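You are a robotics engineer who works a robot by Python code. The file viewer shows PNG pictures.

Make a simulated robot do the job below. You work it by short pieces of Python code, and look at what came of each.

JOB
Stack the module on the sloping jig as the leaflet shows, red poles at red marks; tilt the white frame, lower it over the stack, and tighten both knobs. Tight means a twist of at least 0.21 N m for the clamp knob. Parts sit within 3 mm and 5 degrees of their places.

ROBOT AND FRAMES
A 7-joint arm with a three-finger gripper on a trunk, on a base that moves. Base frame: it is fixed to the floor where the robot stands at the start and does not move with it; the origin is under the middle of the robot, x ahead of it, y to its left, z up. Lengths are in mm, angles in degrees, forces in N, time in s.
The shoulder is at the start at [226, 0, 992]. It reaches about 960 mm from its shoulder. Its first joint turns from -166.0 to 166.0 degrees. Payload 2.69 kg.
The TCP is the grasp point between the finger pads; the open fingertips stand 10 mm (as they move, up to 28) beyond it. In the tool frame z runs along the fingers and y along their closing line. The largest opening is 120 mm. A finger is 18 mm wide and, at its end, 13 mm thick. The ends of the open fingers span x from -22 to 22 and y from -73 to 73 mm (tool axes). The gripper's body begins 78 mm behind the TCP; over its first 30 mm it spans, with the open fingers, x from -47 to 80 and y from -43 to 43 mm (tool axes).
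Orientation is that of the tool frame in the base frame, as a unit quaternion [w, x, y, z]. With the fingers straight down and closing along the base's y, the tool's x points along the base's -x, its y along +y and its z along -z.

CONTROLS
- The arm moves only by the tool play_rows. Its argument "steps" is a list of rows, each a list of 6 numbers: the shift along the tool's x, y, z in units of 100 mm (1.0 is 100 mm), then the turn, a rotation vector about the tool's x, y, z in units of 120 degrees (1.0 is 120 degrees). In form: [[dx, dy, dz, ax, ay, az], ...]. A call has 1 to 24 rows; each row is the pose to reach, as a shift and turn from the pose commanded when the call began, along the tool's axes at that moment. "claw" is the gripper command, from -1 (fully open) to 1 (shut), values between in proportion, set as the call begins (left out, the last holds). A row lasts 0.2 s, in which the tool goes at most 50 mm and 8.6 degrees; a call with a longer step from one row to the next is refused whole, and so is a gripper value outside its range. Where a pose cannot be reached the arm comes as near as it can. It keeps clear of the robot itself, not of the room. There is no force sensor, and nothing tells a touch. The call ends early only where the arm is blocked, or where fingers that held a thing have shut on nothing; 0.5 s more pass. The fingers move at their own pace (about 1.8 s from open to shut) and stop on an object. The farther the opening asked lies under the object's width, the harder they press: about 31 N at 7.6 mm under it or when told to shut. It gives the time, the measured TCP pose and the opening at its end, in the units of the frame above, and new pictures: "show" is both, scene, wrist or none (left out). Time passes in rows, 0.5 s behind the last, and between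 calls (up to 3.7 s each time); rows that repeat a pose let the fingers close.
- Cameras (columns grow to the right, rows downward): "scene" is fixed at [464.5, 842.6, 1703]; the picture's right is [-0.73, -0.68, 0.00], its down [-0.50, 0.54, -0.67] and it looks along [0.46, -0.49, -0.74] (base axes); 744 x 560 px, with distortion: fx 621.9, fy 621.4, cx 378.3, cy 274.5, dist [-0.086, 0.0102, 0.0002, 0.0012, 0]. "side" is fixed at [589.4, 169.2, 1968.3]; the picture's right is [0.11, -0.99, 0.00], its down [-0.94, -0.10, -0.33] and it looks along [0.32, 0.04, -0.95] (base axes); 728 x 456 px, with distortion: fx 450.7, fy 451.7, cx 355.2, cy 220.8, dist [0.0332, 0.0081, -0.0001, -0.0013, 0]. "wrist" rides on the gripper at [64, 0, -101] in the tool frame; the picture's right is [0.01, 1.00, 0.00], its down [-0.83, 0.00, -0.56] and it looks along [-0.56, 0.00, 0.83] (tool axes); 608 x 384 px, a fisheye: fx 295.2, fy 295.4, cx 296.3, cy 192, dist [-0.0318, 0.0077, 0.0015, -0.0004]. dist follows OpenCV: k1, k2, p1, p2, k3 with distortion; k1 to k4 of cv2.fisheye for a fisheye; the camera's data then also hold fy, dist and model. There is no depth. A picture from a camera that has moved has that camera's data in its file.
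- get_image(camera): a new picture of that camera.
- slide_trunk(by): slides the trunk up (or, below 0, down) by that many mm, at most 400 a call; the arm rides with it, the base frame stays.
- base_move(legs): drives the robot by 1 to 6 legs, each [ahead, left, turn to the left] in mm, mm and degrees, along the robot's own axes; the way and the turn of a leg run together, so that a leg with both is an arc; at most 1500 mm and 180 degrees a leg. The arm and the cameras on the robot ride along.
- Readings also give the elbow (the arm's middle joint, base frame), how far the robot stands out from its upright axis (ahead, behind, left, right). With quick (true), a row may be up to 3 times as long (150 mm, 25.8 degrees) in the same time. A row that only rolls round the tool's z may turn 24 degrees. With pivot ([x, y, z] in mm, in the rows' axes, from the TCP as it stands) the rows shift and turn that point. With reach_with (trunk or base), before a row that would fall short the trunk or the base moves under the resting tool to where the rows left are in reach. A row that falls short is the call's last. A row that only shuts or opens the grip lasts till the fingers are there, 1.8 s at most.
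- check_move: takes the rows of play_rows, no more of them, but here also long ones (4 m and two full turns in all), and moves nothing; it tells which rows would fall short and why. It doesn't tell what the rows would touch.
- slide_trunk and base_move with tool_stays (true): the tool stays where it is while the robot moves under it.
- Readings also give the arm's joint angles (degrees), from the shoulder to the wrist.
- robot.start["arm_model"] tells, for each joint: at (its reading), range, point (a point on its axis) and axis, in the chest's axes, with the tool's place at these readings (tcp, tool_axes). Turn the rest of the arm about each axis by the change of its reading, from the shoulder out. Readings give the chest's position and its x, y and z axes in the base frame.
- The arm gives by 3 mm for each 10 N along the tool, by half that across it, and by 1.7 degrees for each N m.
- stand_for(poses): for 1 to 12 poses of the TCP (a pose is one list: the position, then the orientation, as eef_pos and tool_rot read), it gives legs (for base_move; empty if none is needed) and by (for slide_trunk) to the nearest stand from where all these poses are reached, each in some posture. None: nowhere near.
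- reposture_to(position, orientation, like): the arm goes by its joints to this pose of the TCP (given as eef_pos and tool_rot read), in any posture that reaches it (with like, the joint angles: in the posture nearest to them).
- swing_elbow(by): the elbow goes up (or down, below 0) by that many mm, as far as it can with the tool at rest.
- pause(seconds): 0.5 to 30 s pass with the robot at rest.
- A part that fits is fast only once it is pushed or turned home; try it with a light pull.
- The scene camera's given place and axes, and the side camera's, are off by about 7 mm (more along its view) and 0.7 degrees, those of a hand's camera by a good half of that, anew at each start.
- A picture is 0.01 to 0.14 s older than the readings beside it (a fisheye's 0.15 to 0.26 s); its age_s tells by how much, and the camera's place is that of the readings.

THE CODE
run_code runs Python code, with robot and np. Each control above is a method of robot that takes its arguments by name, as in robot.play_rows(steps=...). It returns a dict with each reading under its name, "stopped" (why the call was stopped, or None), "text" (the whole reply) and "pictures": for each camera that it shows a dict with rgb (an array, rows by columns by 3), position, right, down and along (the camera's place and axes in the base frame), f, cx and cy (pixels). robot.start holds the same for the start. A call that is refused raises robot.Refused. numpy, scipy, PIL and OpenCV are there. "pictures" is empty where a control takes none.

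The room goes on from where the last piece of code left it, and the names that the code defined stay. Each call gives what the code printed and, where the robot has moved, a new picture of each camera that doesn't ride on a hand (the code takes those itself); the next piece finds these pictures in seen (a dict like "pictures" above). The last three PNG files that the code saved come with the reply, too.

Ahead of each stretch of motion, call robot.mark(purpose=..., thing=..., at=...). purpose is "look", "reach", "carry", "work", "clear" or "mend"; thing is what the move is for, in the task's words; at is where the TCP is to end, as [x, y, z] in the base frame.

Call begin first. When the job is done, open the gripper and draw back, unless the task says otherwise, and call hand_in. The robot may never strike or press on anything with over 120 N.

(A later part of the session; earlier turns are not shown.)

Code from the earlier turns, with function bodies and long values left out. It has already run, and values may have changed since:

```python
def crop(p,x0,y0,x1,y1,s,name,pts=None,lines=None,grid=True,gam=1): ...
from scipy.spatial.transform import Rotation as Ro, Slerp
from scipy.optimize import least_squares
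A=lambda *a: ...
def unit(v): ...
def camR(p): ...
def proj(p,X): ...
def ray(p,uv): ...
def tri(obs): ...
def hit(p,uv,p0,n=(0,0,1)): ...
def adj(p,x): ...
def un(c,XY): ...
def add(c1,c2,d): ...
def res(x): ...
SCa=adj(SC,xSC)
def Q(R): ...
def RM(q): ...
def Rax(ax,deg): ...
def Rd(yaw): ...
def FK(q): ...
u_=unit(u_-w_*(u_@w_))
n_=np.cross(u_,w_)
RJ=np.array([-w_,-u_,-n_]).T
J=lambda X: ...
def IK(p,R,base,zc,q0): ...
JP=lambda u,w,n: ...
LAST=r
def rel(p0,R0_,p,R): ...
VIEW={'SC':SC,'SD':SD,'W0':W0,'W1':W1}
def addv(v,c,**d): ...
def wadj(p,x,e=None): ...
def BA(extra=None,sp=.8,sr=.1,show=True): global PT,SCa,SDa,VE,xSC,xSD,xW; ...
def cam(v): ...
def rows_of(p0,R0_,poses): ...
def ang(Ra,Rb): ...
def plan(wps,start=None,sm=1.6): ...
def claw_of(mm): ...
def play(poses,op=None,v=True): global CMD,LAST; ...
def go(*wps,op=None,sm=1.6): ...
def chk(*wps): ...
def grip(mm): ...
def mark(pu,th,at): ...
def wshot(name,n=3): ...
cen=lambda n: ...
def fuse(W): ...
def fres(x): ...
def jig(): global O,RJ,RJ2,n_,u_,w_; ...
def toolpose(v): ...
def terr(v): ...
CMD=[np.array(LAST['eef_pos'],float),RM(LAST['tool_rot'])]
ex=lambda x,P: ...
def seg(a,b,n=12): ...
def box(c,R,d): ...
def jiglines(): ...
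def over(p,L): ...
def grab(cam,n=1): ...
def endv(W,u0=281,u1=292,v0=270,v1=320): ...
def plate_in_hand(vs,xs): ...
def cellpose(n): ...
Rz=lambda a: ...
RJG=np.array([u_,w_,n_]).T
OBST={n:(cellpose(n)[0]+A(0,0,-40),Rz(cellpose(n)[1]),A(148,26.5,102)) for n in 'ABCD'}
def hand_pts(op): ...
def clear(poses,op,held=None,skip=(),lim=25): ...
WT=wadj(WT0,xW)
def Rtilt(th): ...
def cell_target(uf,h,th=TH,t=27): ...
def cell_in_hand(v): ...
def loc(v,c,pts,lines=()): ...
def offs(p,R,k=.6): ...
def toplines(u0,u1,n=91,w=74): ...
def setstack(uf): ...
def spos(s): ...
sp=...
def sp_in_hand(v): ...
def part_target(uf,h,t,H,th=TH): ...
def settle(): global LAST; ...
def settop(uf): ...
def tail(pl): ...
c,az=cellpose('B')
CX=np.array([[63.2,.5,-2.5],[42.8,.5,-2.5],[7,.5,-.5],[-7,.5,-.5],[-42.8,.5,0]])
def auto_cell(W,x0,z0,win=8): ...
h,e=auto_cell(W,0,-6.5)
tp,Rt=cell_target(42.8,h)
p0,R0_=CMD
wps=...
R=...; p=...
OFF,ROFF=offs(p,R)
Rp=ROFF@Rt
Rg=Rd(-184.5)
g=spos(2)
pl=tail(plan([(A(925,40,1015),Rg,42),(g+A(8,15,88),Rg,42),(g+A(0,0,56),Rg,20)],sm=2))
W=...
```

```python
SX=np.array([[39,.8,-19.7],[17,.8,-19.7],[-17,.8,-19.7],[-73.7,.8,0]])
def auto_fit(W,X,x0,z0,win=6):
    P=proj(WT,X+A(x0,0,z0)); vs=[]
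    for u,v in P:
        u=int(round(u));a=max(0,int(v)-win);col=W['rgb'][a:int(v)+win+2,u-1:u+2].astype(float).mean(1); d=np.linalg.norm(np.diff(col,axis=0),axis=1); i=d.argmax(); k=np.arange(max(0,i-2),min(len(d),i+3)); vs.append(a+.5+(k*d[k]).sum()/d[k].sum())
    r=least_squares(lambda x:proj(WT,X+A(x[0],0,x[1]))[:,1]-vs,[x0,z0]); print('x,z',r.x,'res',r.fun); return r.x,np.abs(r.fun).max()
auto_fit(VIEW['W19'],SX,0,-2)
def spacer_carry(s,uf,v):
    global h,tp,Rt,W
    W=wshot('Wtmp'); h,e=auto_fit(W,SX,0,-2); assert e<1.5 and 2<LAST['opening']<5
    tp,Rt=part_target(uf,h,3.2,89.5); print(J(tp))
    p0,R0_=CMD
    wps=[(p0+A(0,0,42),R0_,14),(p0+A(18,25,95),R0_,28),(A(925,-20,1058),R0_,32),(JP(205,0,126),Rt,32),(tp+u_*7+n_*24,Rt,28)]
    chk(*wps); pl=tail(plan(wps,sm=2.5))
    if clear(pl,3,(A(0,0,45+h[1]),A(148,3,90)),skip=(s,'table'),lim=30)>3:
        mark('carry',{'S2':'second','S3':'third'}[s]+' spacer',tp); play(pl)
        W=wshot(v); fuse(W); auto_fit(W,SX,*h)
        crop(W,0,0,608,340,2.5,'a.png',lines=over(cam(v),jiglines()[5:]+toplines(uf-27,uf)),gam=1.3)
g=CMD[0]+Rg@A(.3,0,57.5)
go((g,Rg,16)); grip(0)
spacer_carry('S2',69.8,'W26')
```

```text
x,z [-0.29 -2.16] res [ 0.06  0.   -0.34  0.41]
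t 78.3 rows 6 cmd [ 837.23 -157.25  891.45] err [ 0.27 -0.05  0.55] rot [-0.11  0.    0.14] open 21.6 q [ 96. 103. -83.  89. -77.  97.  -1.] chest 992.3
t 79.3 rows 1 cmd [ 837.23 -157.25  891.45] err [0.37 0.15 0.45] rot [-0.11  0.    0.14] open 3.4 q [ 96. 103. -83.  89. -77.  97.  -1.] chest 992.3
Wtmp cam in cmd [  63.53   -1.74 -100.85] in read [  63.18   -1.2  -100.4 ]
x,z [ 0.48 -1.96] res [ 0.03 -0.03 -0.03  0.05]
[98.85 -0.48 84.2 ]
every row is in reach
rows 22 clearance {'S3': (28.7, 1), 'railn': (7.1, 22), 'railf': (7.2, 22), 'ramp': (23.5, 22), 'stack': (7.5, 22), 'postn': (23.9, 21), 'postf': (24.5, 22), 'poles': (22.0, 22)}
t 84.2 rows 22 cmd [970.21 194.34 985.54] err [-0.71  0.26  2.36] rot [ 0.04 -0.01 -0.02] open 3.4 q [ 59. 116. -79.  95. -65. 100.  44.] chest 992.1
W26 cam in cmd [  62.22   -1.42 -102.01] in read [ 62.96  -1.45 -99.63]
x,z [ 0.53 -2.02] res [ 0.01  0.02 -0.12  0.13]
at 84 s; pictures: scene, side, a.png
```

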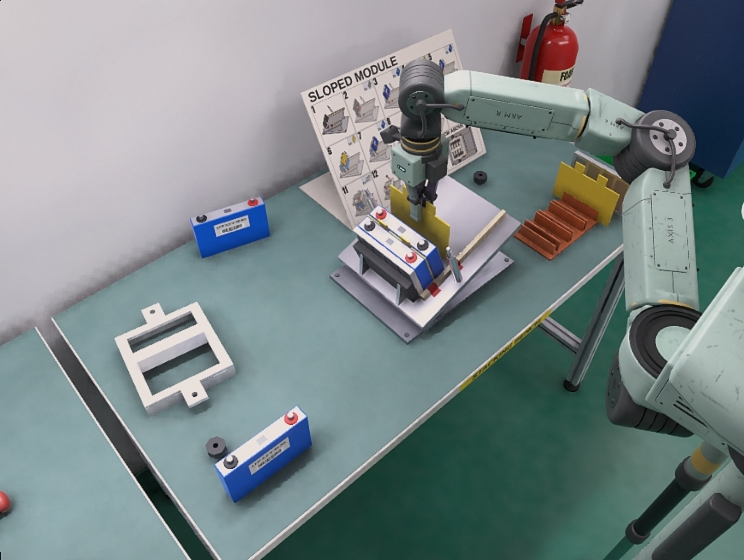

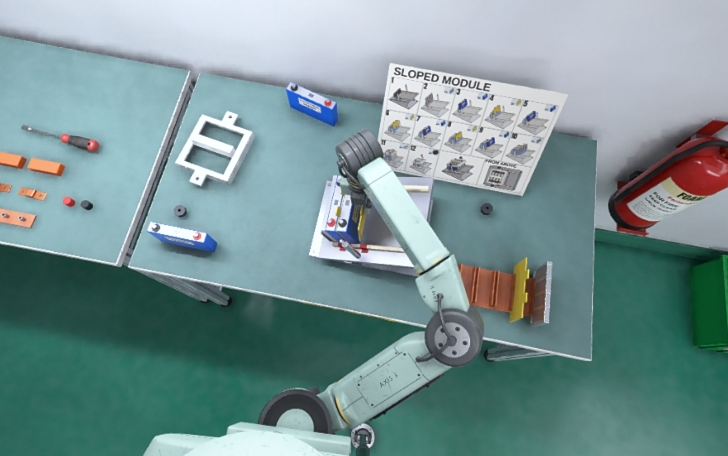

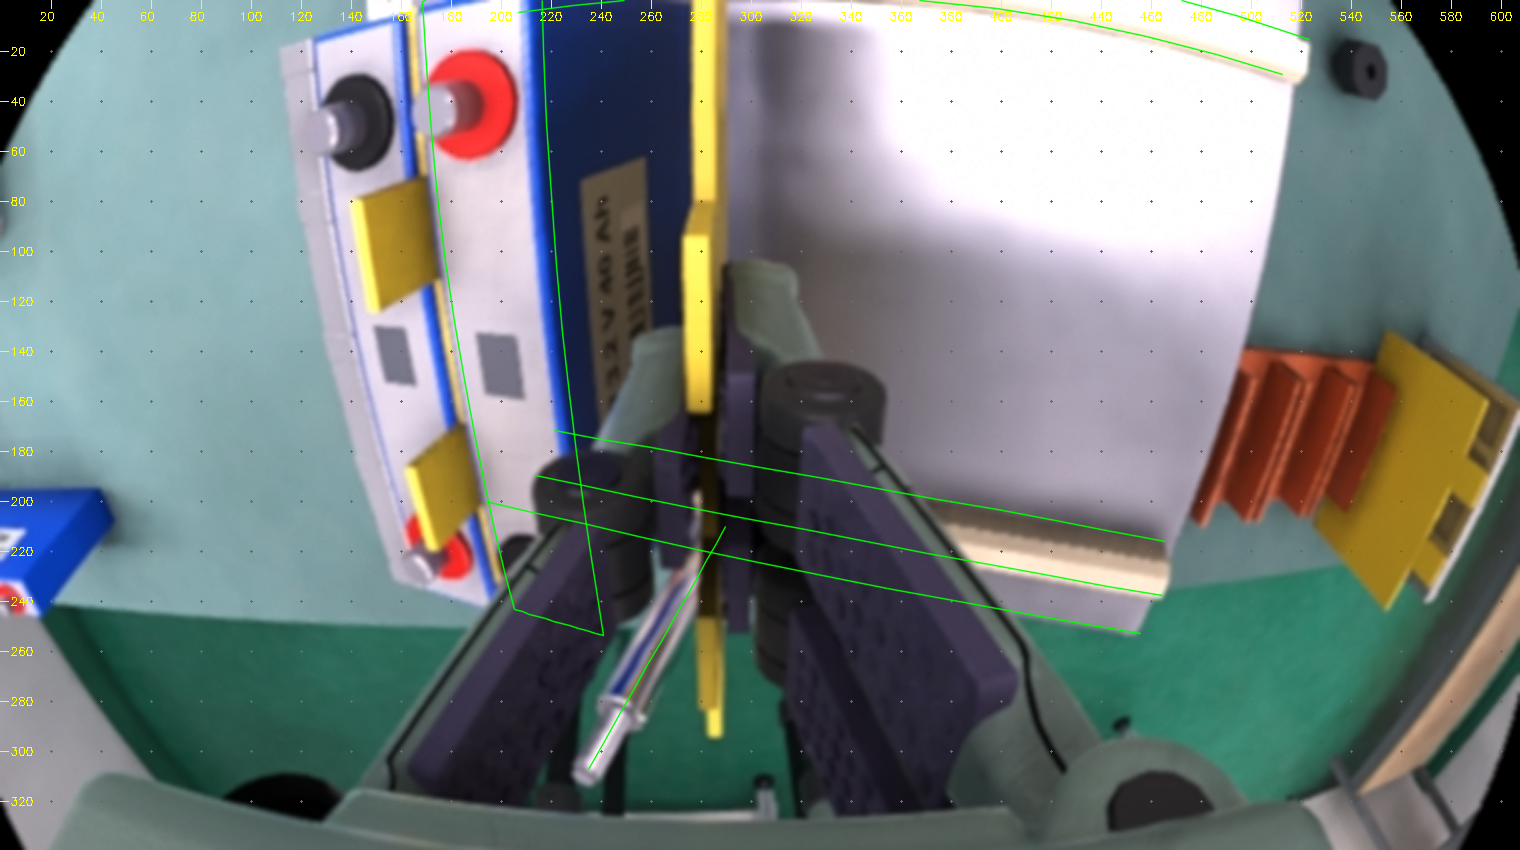

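```python
p,R=loc('W26',(0,0,2.5),[('r_hn',(1139,634)),('K2',(1372,71)),('S3_n',(1388,611)),((26,0,91.3),(395,356)),((56.3,0,91.3),(500,366)),('pn_t',(585,774)),('C_nr',(38,617))])
OFF,ROFF=offs(p,R); print(OFF); assert np.linalg.norm(OFF)<3
Rp=ROFF@Rt
go((tp+OFF+u_*2.5+n_*12,Rp,8),(tp+OFF+u_*.2,Rp,6))
mark('clear','second spacer',tp+n_*55)
grip(13)
go((CMD[0]+n_*32,Rp,9),(CMD[0]+n_*62,Rp,16),sm=1.6)
del OBST['S2']; setstack(73.1); settop(73.1)
c,az=cellpose('C'); Rg=Rd(az); g=c+A(0,0,-5)
p0,R0_=CMD; S=Slerp([0,1],Ro.from_matrix([R0_,Rg]))
pl=tail(plan([(p0+A(-10,70,15),S(.15).as_matrix(),35),(g+A(5,-12,100),S(.97).as_matrix(),45),(g+A(0,0,50),Rg,22)],sm=2))
if clear(pl,46)>3:
    mark('reach','third cell',g); play(pl,46)
    W=wshot('W27'); fuse(W); h,e=auto_cell(W,0,45)
    crop(W,0,0,608,340,2.5,'a.png',lines=over(WT,box(A(0,.5,45),np.eye(3),A(148,27,0))+box(A(0,.5,45),np.eye(3),A(14,10,0))))
```

```text
res [-0.8, 1.0, -0.0, -0.6, -0.5, -0.0, 0.1, -1.3, 0.6, -0.4, -0.3, 1.7, 1.4, 0.3]
W26 tool-cmd [-0.08 -0.59 -0.26] [-0.13  0.08 -0.15]
tool in jig [106.32  -0.51 107.75]
[0.08 0.59 0.26]
t 85.7 rows 6 cmd [970.1  192.58 960.96] err [-0.    0.52  0.04] rot [-0.04 -0.08 -0.11] open 3.4 q [ 60. 114. -80.  98. -67.  98.  45.] chest 992.1
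t 86.3 rows 1 cmd [970.1  192.58 960.96] err [-0.2   1.02  0.94] rot [-0.04 -0.08 -0.11] open 13.1 q [ 60. 114. -81.  98. -67.  98.  45.] chest 992.1
t 88.3 rows 8 cmd [ 971.84  214.99 1018.75] err [-0.34  1.31  0.25] rot [-0.28 -0.3  -0.22] open 13.1 q [ 56. 119. -78.  92. -63. 102.  45.] chest 992.1
rows 17 clearance {'tabs': (18.4, 1), 'poles': (24.4, 1), 'C': (11.3, 17)}
t 92.0 rows 17 cmd [870.98 650.95 933.53] err [-0.08  1.25 -0.33] rot [-0.16  0.01 -0.08] open 46.0 q [ -0. 110. -85.  86. -70.  96.   3.] chest 992.1
W27 cam in cmd [ 64.63  -1.95 -98.67] in read [ 63.11  -1.84 -99.18]
cell x,z [-0.99 43.37] res [ 0.11 -0.16 -0.15  0.29 -0.09]
at 92 s; pictures: scene, side, a.png
```

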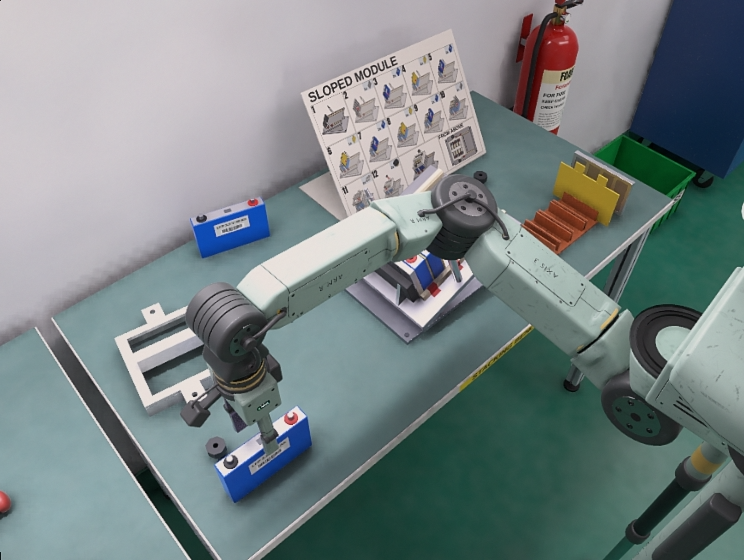

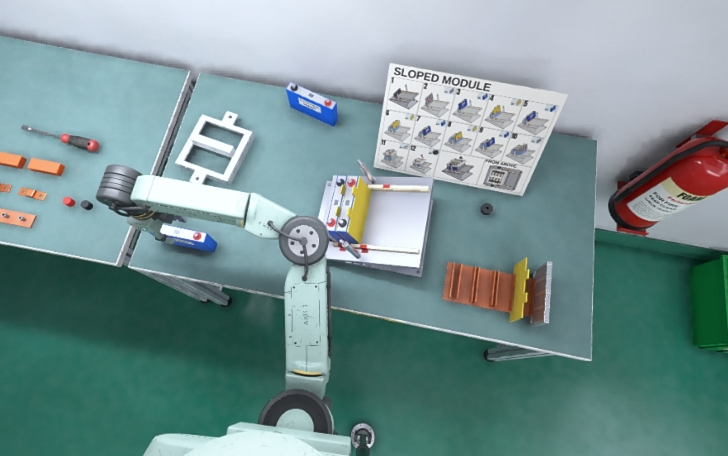

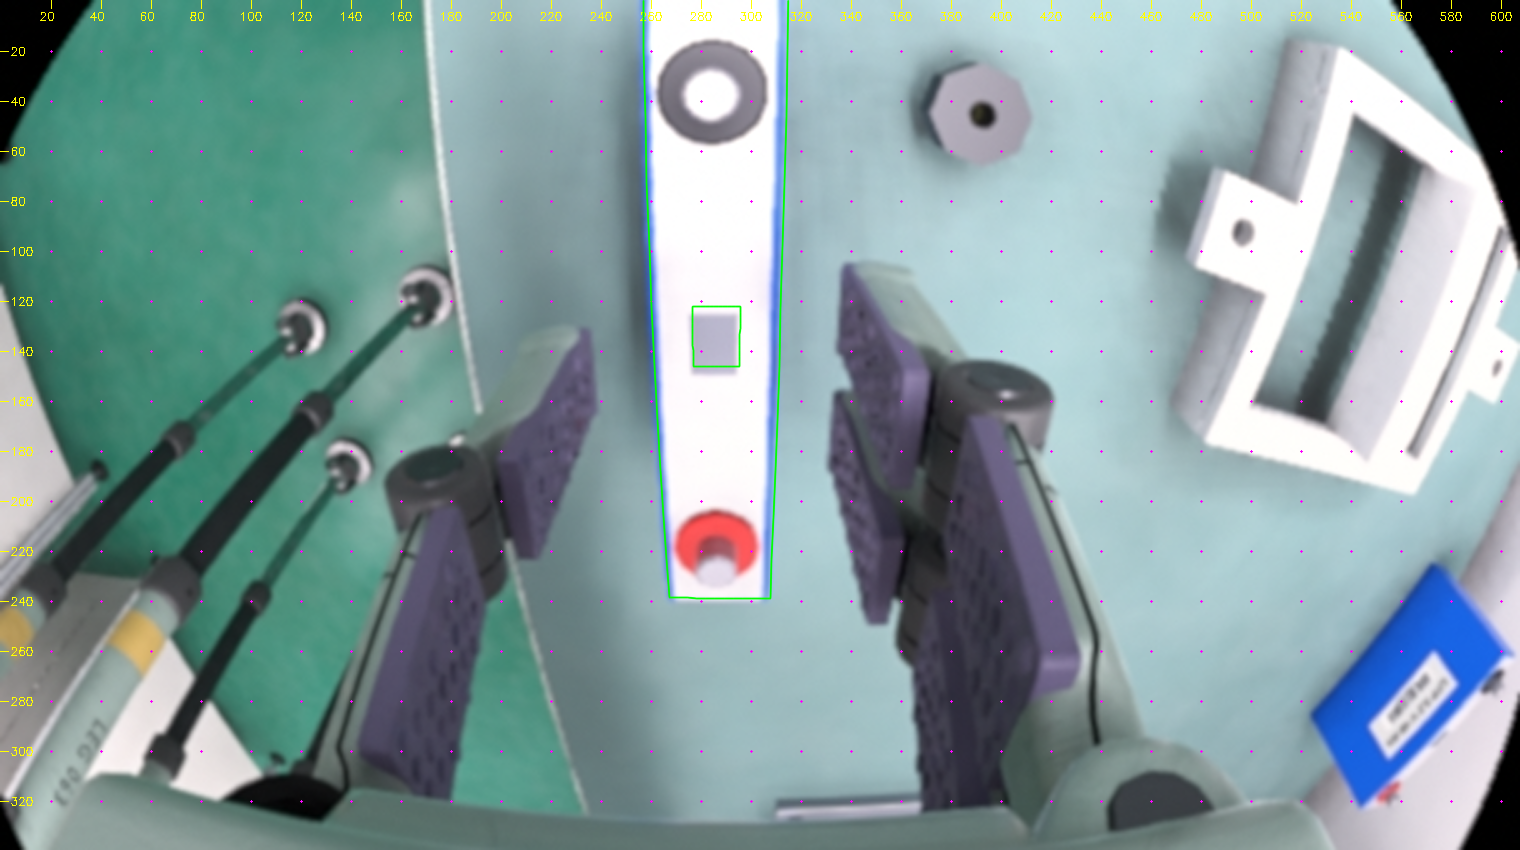

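```python
g=CMD[0]+Rg@A(h[0],-.5,h[1]+6)
go((g,Rg,14)); grip(0)
W=wshot('W28'); h,e=auto_cell(W,0,-6.5); assert e<1.5 and 25<LAST['opening']<29
tp,Rt=cell_target(73.1,h); print(J(tp))
p0,R0_=CMD; S=Slerp([0,1],Ro.from_matrix([R0_,Rt]))
wps=[(p0+A(0,0,22),R0_,12),(A(915,510,995),S(.5).as_matrix(),32),(A(978,320,1072),S(.97).as_matrix(),34),(tp+u_*25+n_*118,Rt,32),(tp+u_*7+n_*24,Rt,24)]
chk(*wps); pl=tail(plan(wps,sm=2.5))
if clear(pl,27,(A(0,0,45.5+h[1]),A(148,27,91)),skip=('C','table'),lim=30)>4 and len(pl)<=24:
    mark('carry','third cell',tp); play(pl)
    W=wshot('W29'); fuse(W); auto_cell(W,*h)
    crop(W,0,0,608,340,2.5,'a.png',lines=over(cam('W29'),jiglines()[5:]+toplines(42.8,73.1)),gam=1.3)
```

```text
t 93.6 rows 6 cmd [870.4  650.   884.15] err [ 0.4  -0.2   0.75] rot [-0.16  0.01 -0.08] open 46.0 q [  1. 106. -88.  90. -73.  92.   5.] chest 992.1
t 94.6 rows 1 cmd [870.4  650.   884.15] err [ 0.4  -0.3   0.75] rot [-0.16  0.01 -0.08] open 27.2 q [  1. 106. -88.  90. -73.  92.   5.] chest 992.1
W28 cam in cmd [  65.63   -1.45 -100.35] in read [ 65.6   -1.96 -99.79]
cell x,z [-0.15 -5.45] res [ 0.1  -0.3   0.49 -0.17 -0.14]
[114.02   0.15  85.98]
every row is in reach
rows 25 clearance {'K1': (29.5, 5), 'tabs': (14.1, 25), 'poles': (22.1, 25), 'postn': (25.0, 25), 'postf': (24.3, 25), 'stack': (8.7, 25), 'railn': (7.7, 25), 'railf': (7.6, 25), 'ramp': (24.0, 25)}
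at 95 s; pictures: scene, side
```

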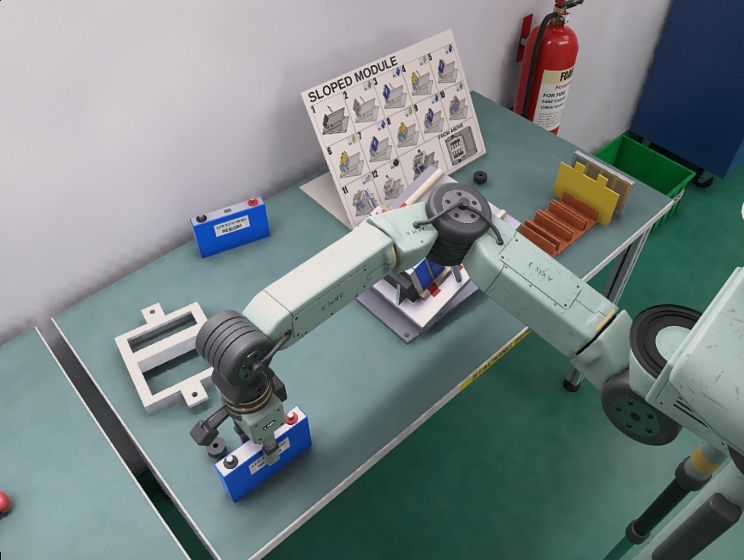

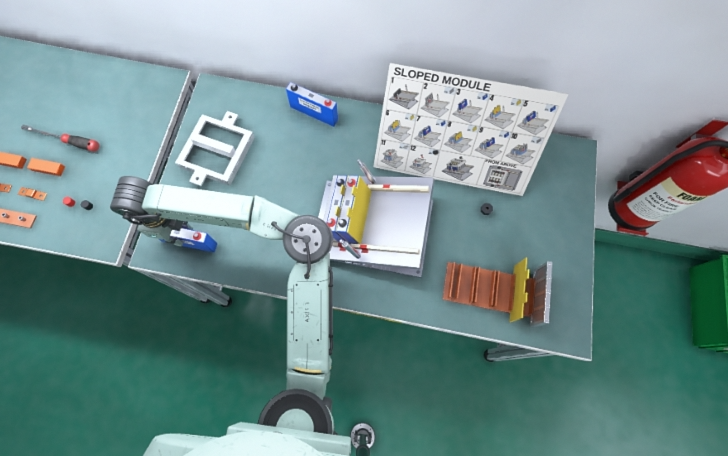

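```python
wps=[(p0+A(0,0,22),R0_,13),(A(915,510,995),S(.5).as_matrix(),34),(A(978,320,1068),S(.97).as_matrix(),36),(tp+u_*25+n_*112,Rt,34),(tp+u_*7+n_*24,Rt,24)]
pl=tail(plan(wps,sm=2.5))
if clear(pl,27,(A(0,0,45.5+h[1]),A(148,27,91)),skip=('C','table'),lim=30)>4 and len(pl)<=24:
    mark('carry','third cell',tp); play(pl)
    W=wshot('W29'); fuse(W); auto_cell(W,*h)
    crop(W,0,0,608,340,2.5,'a.png',lines=over(cam('W29'),jiglines()[5:]+toplines(42.8,73.1)),gam=1.3)
```

```text
rows 24 clearance {'K1': (29.5, 5), 'tabs': (12.7, 18), 'poles': (21.9, 18), 'postn': (25.0, 24), 'postf': (24.3, 24), 'stack': (8.7, 24), 'railn': (7.7, 24), 'railf': (7.6, 24), 'ramp': (24.0, 24)}
t 99.6 rows 24 cmd [969.78 180.85 992.69] err [-0.88 -0.15  0.61] rot [-0.19  0.12  0.2 ] open 27.2 q [ 59. 112. -75.  94. -69. 105.  44.] chest 993.9
W29 cam in cmd [  63.69   -1.03 -100.22] in read [ 64.4   -0.71 -99.74]
cell x,z [-0.16 -5.43] res [ 0.05 -0.17  0.36 -0.18 -0.07]
at 100 s; pictures: scene, side, a.png
```

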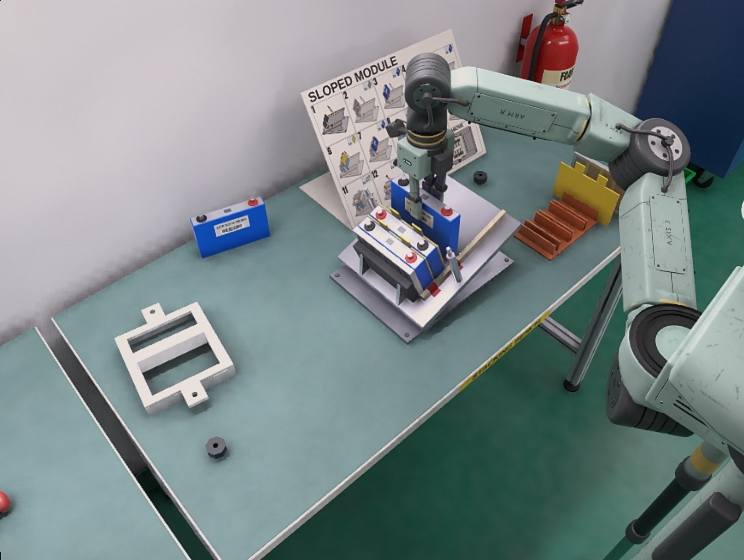

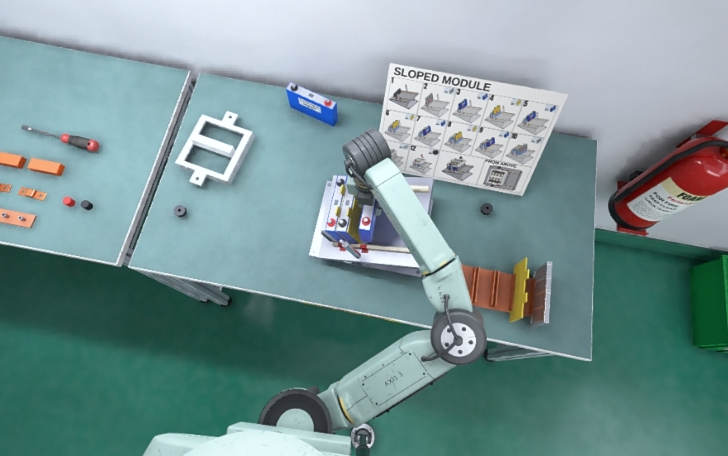

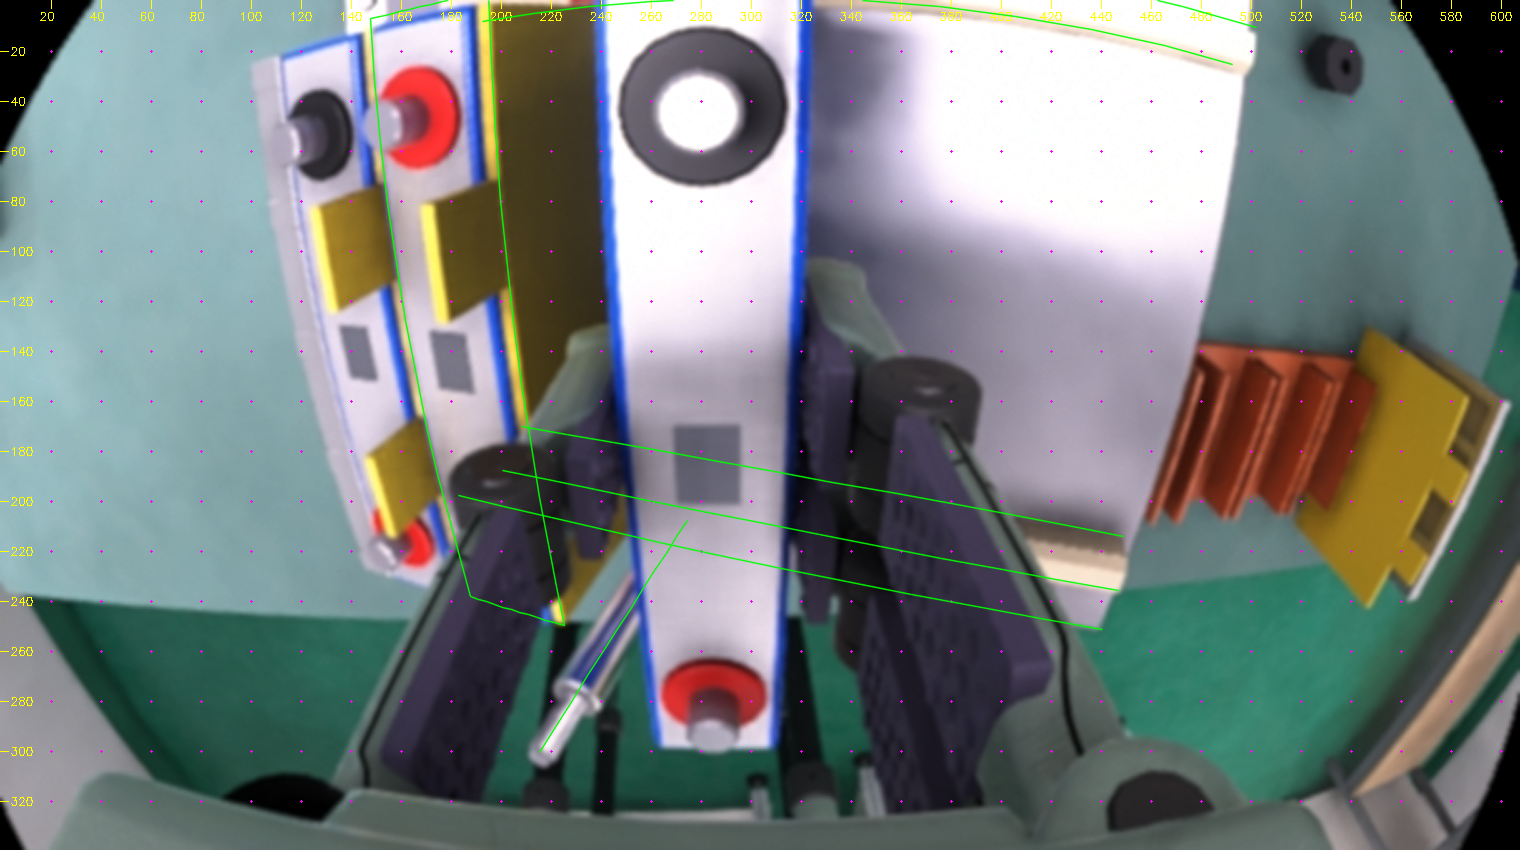

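```python
p,R=loc('W29',(0,0,2.5),[('r_hn',(1100,629)),('K2',(1347,66)),('S3_n',(1369,609)),((26,0,91.3),(358,353)),((56.3,0,91.3),(452,362)),('pn_t',(542,756))])
OFF,ROFF=offs(p,R); print(OFF); assert np.linalg.norm(OFF)<3
Rp=ROFF@Rt
go((tp+OFF+u_*2.5+n_*12,Rp,8),(tp+OFF+u_*.3,Rp,6))
mark('clear','third cell',tp+n_*50)
grip(35)
del OBST['C']; setstack(100.1); settop(100.1); OBST['tabs']=(JP(56,0,100),RJG,A(34,78,20))
Rg=Rd(-184.5); g=spos(3); p0=CMD[0]
pl=tail(plan([(p0+n_*36,Rp,8),(p0+n_*56+u_*6,Rp,14),(A(915,10,1020),Rg,42),(g+A(8,15,88),Rg,42),(g+A(0,0,56),Rg,20)],sm=1.8))
if clear(pl,35,skip=('stack','poles'))>4 and len(pl)<=24:
    play(pl[:8]); mark('reach','third spacer',g); play(pl[8:],22)
    W=wshot('W30'); fuse(W)
    crop(W,180,0,400,250,3,'a.png',lines=over(WT,sp(56)))
    crop(grab('scene',3),335,180,475,315,6,'b.png',lines=over(SCa,toplines(73.1,100.1)),grid=False)
```

```text
res [-0.3, 0.6, -0.1, -1.0, -0.1, -0.1, 0.5, -0.8, 0.5, -0.1, -0.7, 1.2]
W29 tool-cmd [ 1.05 -0.28 -0.16] [-0.09  0.05 -0.13]
tool in jig [121.15   1.21 109.76]
[-1.05  0.28  0.16]
t 100.9 rows 6 cmd [968.55 178.68 968.06] err [-0.75  0.32  1.04] rot [-0.24  0.26  0.12] open 27.2 q [ 60. 110. -76.  97. -70. 103.  45.] chest 993.8
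t 101.5 rows 1 cmd [968.55 178.68 968.06] err [-0.05  2.32 -0.46] rot [-0.13  0.02 -0.1 ] open 35.4 q [ 60. 110. -76.  97. -70. 103.  45.] chest 994.0
rows 21 clearance {'tabs': (3.5, 4), 'S3': (17.4, 21)}
at 102 s; pictures: scene, side
```

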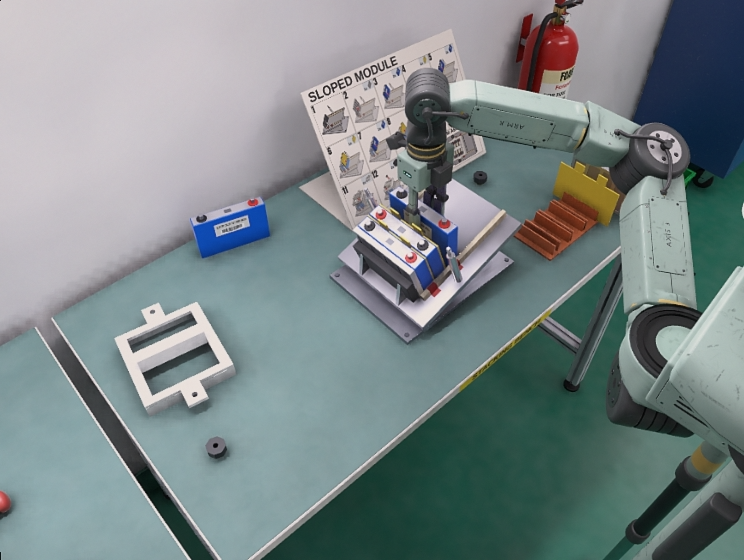

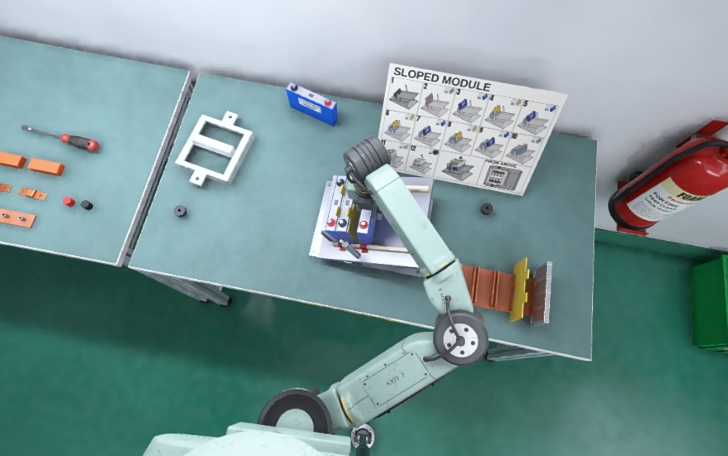

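```python
mark('reach','third spacer',g); play(pl)
W=wshot('W30'); fuse(W)
crop(W,180,0,400,250,3,'a.png',lines=over(WT,sp(56)))
crop(grab('scene',3),335,180,475,315,6,'b.png',lines=over(SCa,toplines(73.1,100.1)),grid=False)
```

```text
t 105.9 rows 21 cmd [ 833.14 -206.84  949.  ] err [-0.94 -0.06 -0.8 ] rot [0.01 0.23 0.26] open 34.5 q [ 92. 106. -80.  75. -77. 103. -11.] chest 992.0
W30 cam in cmd [ 62.55  -2.56 -98.1 ] in read [ 63.1   -2.39 -99.15]
at 106 s; pictures: scene, side, a.png, b.png
```

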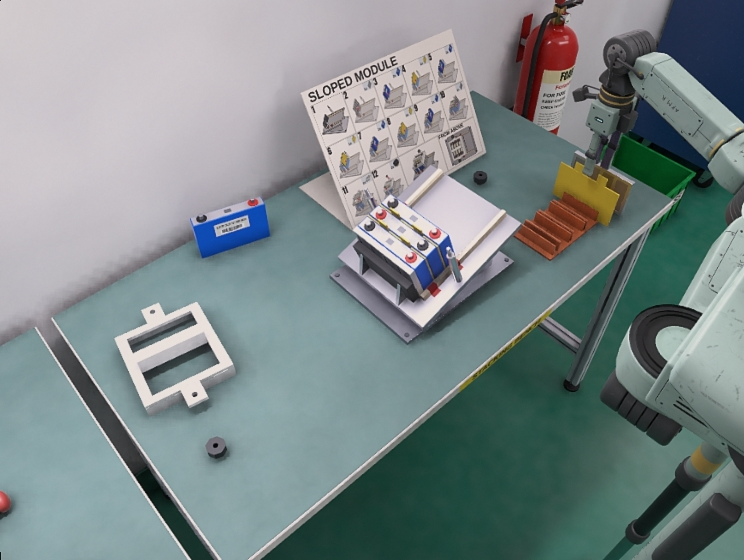

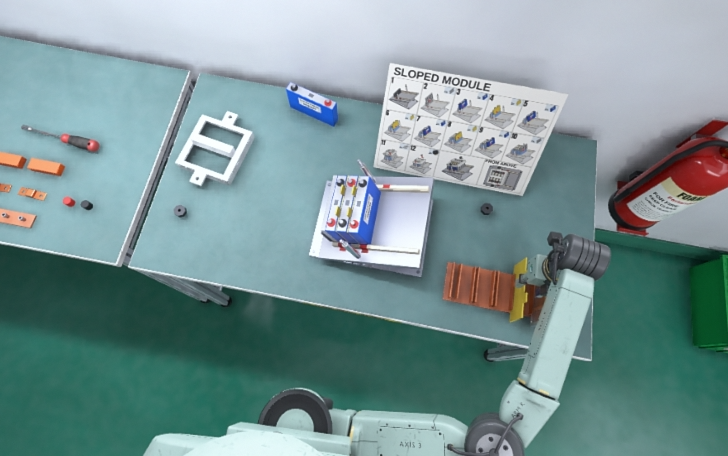

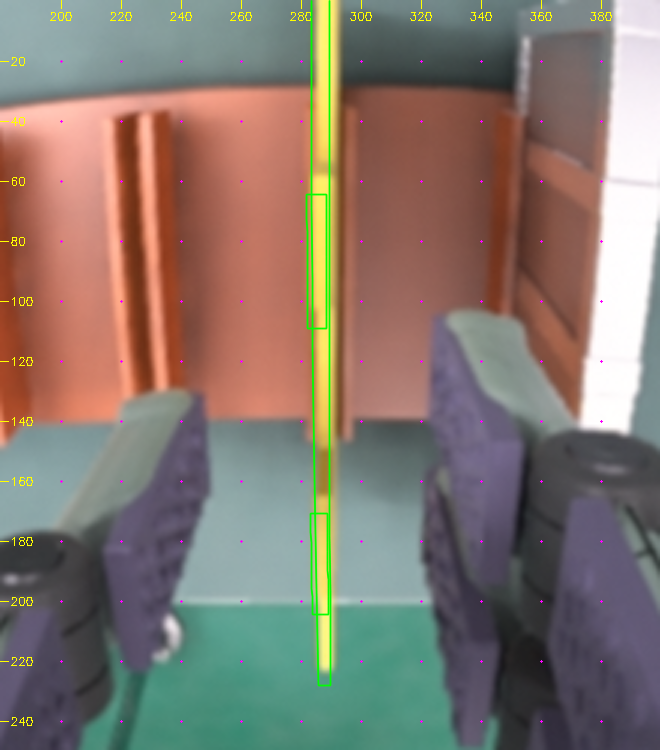

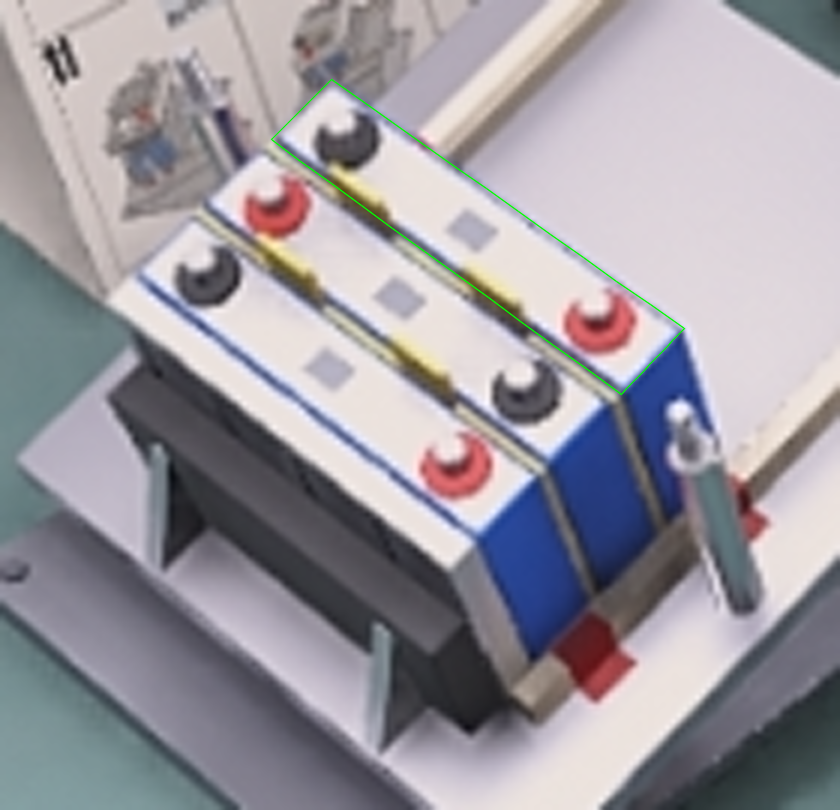

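```python
g=CMD[0]+Rg@A(2.2,.5,58)
go((g,Rg,16),op=22); grip(0)
spacer_carry('S3',100.1,'W31')
```

```text
t 107.4 rows 6 cmd [ 835.29 -207.51  891.  ] err [-1.59 -0.39 -0.1 ] rot [0.01 0.23 0.26] open 21.6 q [ 94. 101. -84.  79. -80.  99.  -9.] chest 992.0
t 108.4 rows 1 cmd [ 835.29 -207.51  891.  ] err [-1.39 -0.39 -0.1 ] rot [0.01 0.23 0.26] open 3.1 q [ 94. 101. -84.  79. -80.  99.  -9.] chest 992.0
Wtmp cam in cmd [ 62.11  -1.19 -99.9 ] in read [  63.07   -1.38 -100.25]
x,z [-0.94 -2.8 ] res [ 0.11 -0.05 -0.43  0.55]
[128.89   0.94  83.4 ]
every row is in reach
rows 22 clearance {'railn': (7.5, 22), 'railf': (7.1, 22), 'ramp': (23.5, 22), 'stack': (7.5, 22), 'poles': (21.9, 22)}
t 113.2 rows 22 cmd [969.42 166.03 995.68] err [-0.32 -0.13  1.22] rot [ 0.04 -0.01 -0.02] open 3.1 q [ 61. 115. -77.  93. -67. 103.  41.] chest 992.2
W31 cam in cmd [  63.1    -1.52 -101.67] in read [  63.43   -1.84 -100.45]
x,z [-0.83 -2.95] res [ 0.14 -0.11 -0.42  0.58]
at 113 s; pictures: scene, side, a.png
```

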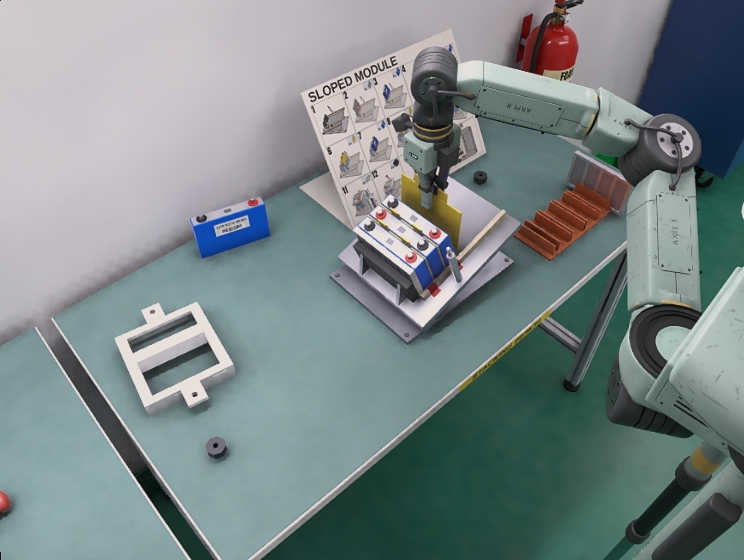

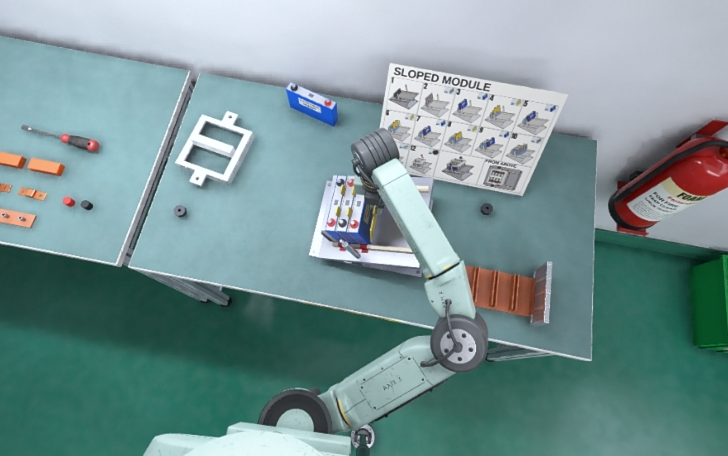

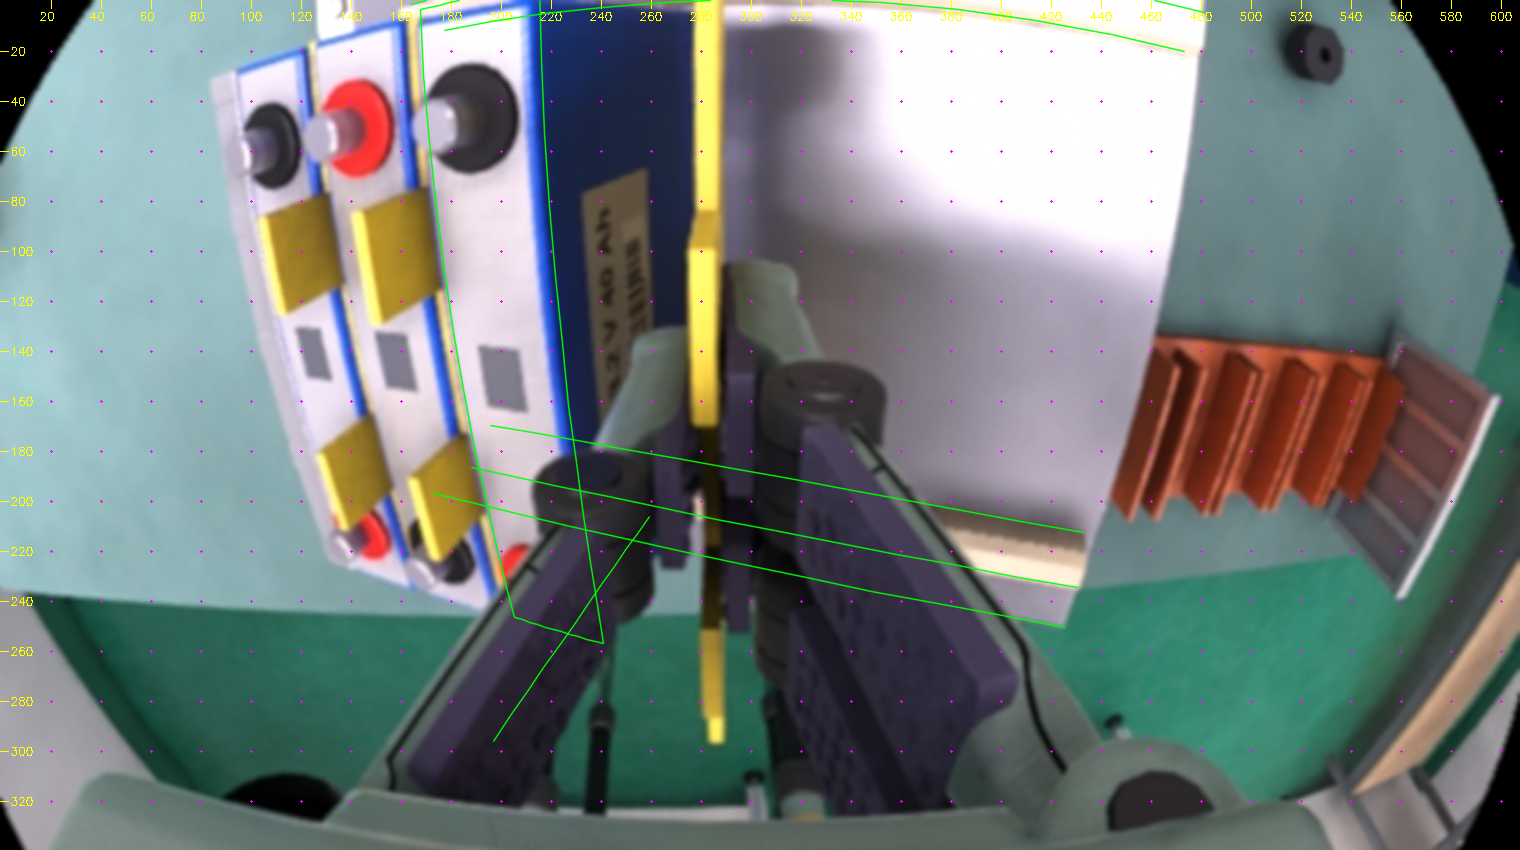

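```python
p,R=loc('W31',(0,0,2.5),[('r_hn',(1064,628)),('K2',(1326,54)),('E2_fr',(1501,398)),('E2_nr',(1406,598)),((26,0,91.3),(314,353)),((56.3,0,91.3),(396,362)),((86.6,0,91.3),(503,378))])
OFF,ROFF=offs(p,R); print(OFF); assert np.linalg.norm(OFF)<3
Rp=ROFF@Rt
go((tp+OFF+u_*2.5+n_*12,Rp,8),(tp+OFF+u_*.2,Rp,6))
mark('clear','third spacer',tp+n_*85)
grip(13)
go((CMD[0]+n_*32,Rp,9),(CMD[0]+n_*85,Rp,20),sm=1.6)
del OBST['S3']; setstack(103.4); settop(103.4)
W=wshot('W32'); fuse(W)
crop(W,100,0,480,330,2.5,'b.png',lines=over(cam('W32'),toplines(100.1,103.4)+[seg(JP(103.4,-74,0),JP(103.4,74,0))]),gam=1.2)
L2=[('A',A(1304,379,884),Rd(-290)),('Aup',A(1304,379,960),Rd(-290)),('J4',JP(145,0,86),Rt),('E2',A(829,-256,890),Rd(-184.5)),('E2up',A(850,-220,1000),Rd(-184.5)),('F',A(1145,634,860),Rd(-104)),('Fup',JP(71,0,165),RJ@Rax((0,0,1),90)),('K1',A(951,690,830),Rd(0)),('K2',A(1054,-134,830),Rd(-60)),('Kn',JP(71,-104,120),RJ),('Knup',JP(71,-104,155),RJ),('Kfup',JP(71,104,155),RJ)]
for base in [(432,416,-28)]:
  for zc in (991,1032):
    print(base,zc)
    for nm,p,R in L2:
        q,e,el=IK(p,R,base,zc,np.array(LAST['joint angles'])); print(nm,q.round(0),round(e,1),el.round(0))
```

```text
res [-0.1, 0.5, -0.3, -0.3, 0.1, 0.1, -0.1, 0.1, -0.2, 0.0, 0.3, 0.2, 0.2, -0.9]
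W31 tool-cmd [ 0.35 -0.21 -0.61] [-0.07  0.09 -0.27]
tool in jig [135.85   1.31 106.77]
[-0.35  0.21  0.61]
t 114.6 rows 6 cmd [968.89 163.89 971.45] err [ 1.81 -0.69 -1.05] rot [-0.    0.15 -0.19] open 3.1 q [ 62. 113. -78.  96. -68. 101.  42.] chest 992.2
t 115.2 rows 1 cmd [968.89 163.89 971.45] err [ 1.81 -0.69 -0.95] rot [-0.01  0.04 -0.18] open 12.8 q [ 62. 113. -78.  96. -68. 101.  42.] chest 992.2
t 117.3 rows 8 cmd [ 971.28  194.6  1050.67] err [ 0.02 -1.1  -0.57] rot [-0.01  0.04 -0.18] open 12.8 q [ 57. 119. -74.  87. -63. 107.  42.] chest 992.2
W32 cam in cmd [  62.67    0.16 -101.22] in read [  62.48   -1.08 -101.91]
(432, 416, -28) 991
A [ -18.  119. -137.   47.  -37.   82.  130.] 0.0 [ 958.  275. 1143.]
Aup [ -19.  119. -129.   36.  -43.   94.  129.] 0.0 [ 958.  287. 1146.]
J4 [ 65. 119. -69. 118. -57.  95.  36.] 0.0 [ 648.   -0. 1177.]
E2 [  79.  119. -108.   75.  -57.   82.  -35.] 0.0 [ 569.   -6. 1156.]
E2up [ 80. 119. -90.  72. -62.  99. -29.] 0.0 [ 571.   -1. 1166.]
F [ -26.  119. -114.   74.  -55.   78.  -14.] 0.0 [ 954.  332. 1153.]
Fup [ 39. 119. -63. 118. -62. 116. -28.] 0.0 [ 780.   39. 1179.]
K1 [ -27.  119. -103.  103.  -63.   72.  275.] 0.0 [ 951.  340. 1159.]
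K2 [  50.  119. -120.   74.  -52.   73. -138.] 0.0 [ 729.   -0. 1150.]
Kn [ 55. 119. -54. 138. -53. 109. 247.] 0.0 [ 697.   11. 1184.]
Knup [ 51. 119. -50. 134. -50. 114. 250.] 0.0 [ 717.   17. 1185.]
Kfup [ 28. 119. -76. 100. -72. 114. 230.] 0.0 [ 832.   70. 1173.]
(432, 416, -28) 1032
A [ -20.  119. -146.   50.  -30.   75.  128.] 0.0 [ 960.  284. 1181.]
Aup [ -17.  119. -132.   43.  -41.   87.  130.] 0.0 [ 957.  276. 1186.]
J4 [ 66. 119. -74. 122. -60.  89.  36.] 0.0 [ 646.   -2. 1215.]
E2 [  78.  119. -114.   77.  -55.   76.  -35.] 0.0 [ 574.   -9. 1194.]
E2up [ 81. 119. -95.  77. -61.  92. -28.] 0.0 [ 564.   -1. 1204.]
F [ -28.  119. -121.   76.  -52.   71.  -14.] 0.0 [ 955.  341. 1191.]
Fup [ 40. 119. -68. 122. -64. 110. -27.] 0.0 [ 777.   35. 1218.]
K1 [ -30.  119. -109.  104.  -64.   66.  275.] 0.0 [ 951.  353. 1196.]
K2 [  47.  119. -128.   75.  -49.   67. -139.] 0.0 [ 742.    2. 1187.]
Kn [ 55. 119. -60. 142. -57. 103. 249.] 0.0 [ 699.    9. 1222.]
Knup [ 52. 119. -55. 139. -53. 108. 251.] 0.0 [ 714.   14. 1224.]
Kfup [ 29. 119. -81. 104. -73. 108. 232.] 0.0 [ 829.   66. 1212.]
at 117 s; pictures: scene, side, b.png
```

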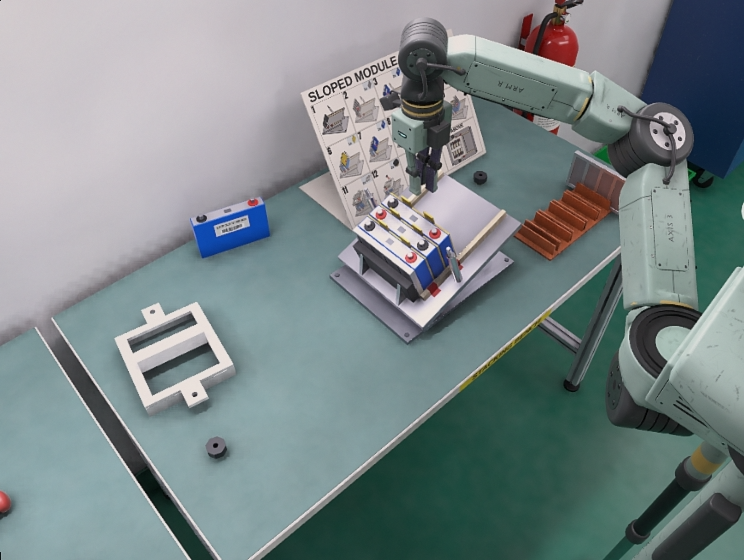

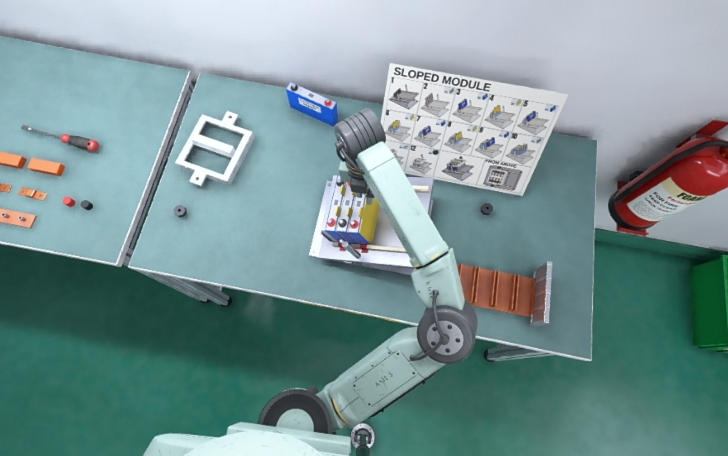

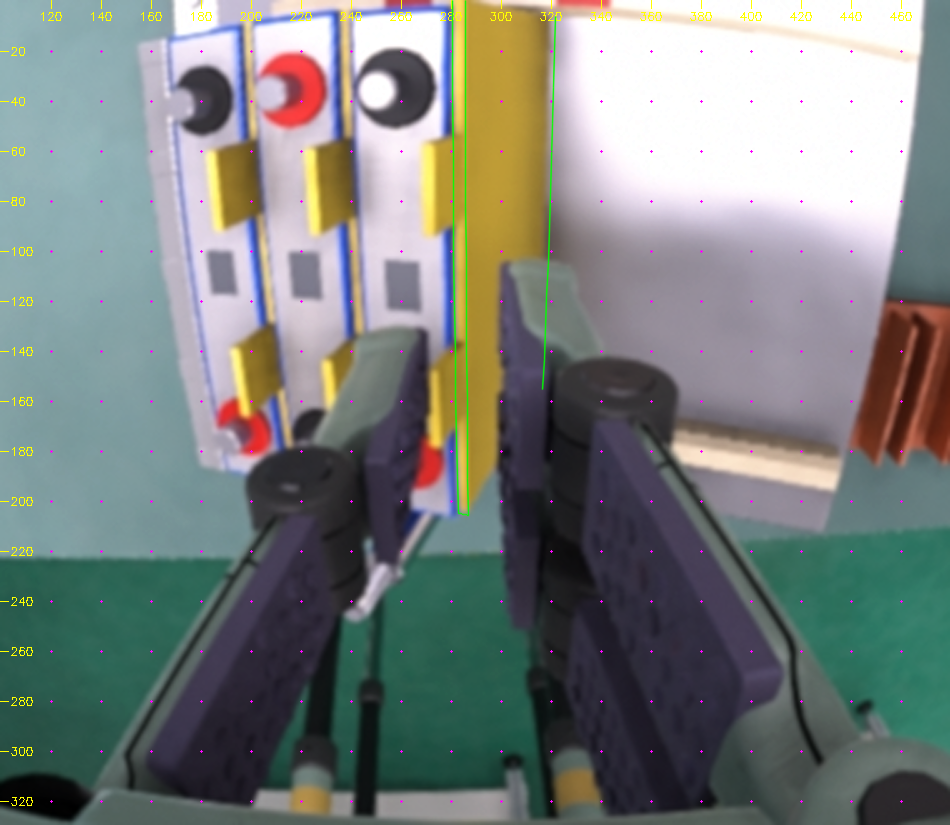

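```python
mark('reach','fourth cell',CMD[0])
r=robot.base_move(legs=[[129,192,-27.5]],tool_stays=True); LAST=r
print(r['text']); print(np.array(r['eef_pos'])-CMD[0],np.degrees(Ro.from_matrix(RM(r['tool_rot'])@CMD[1].T).as_rotvec()))
W=wshot('W33'); fuse(W)
crop(W,0,0,608,340,2.5,'a.png',lines=over(cam('W33'),jiglines()[5:]+toplines(73.1,103.4)),gam=1.3)
```

```text
t: 122.5
eef_pos: [972.0, 193.6, 1050.5]
tool_rot: [0.028, 0.999, -0.039, 0.0]
opening: 12.8
joint angles: [58.1, 119.7, -60.0, 112.1, -53.0, 104.5, 42.3]
elbow: [686.1, 9.7, 1186.7]
trunk travel left (down, up): [-570.0, 43.0]
robot x, y, heading: [436.0, 419.2, -28.4]
stands out: [662.0, 306.0, 306.0, 309.0]
chest position: [545.8, 362.0, 990.9]
chest axes: [[0.8816, -0.472, 0.0001], [0.472, 0.8816, 0.0002], [-0.0002, -0.0001, 1.0]]
[ 0.72 -1.   -0.17] [-0.01 -0.08 -0.18]
W33 cam in cmd [  65.94   -1.77 -101.53] in read [  65.25   -2.91 -101.68]
at 123 s; pictures: scene, side, a.png
```

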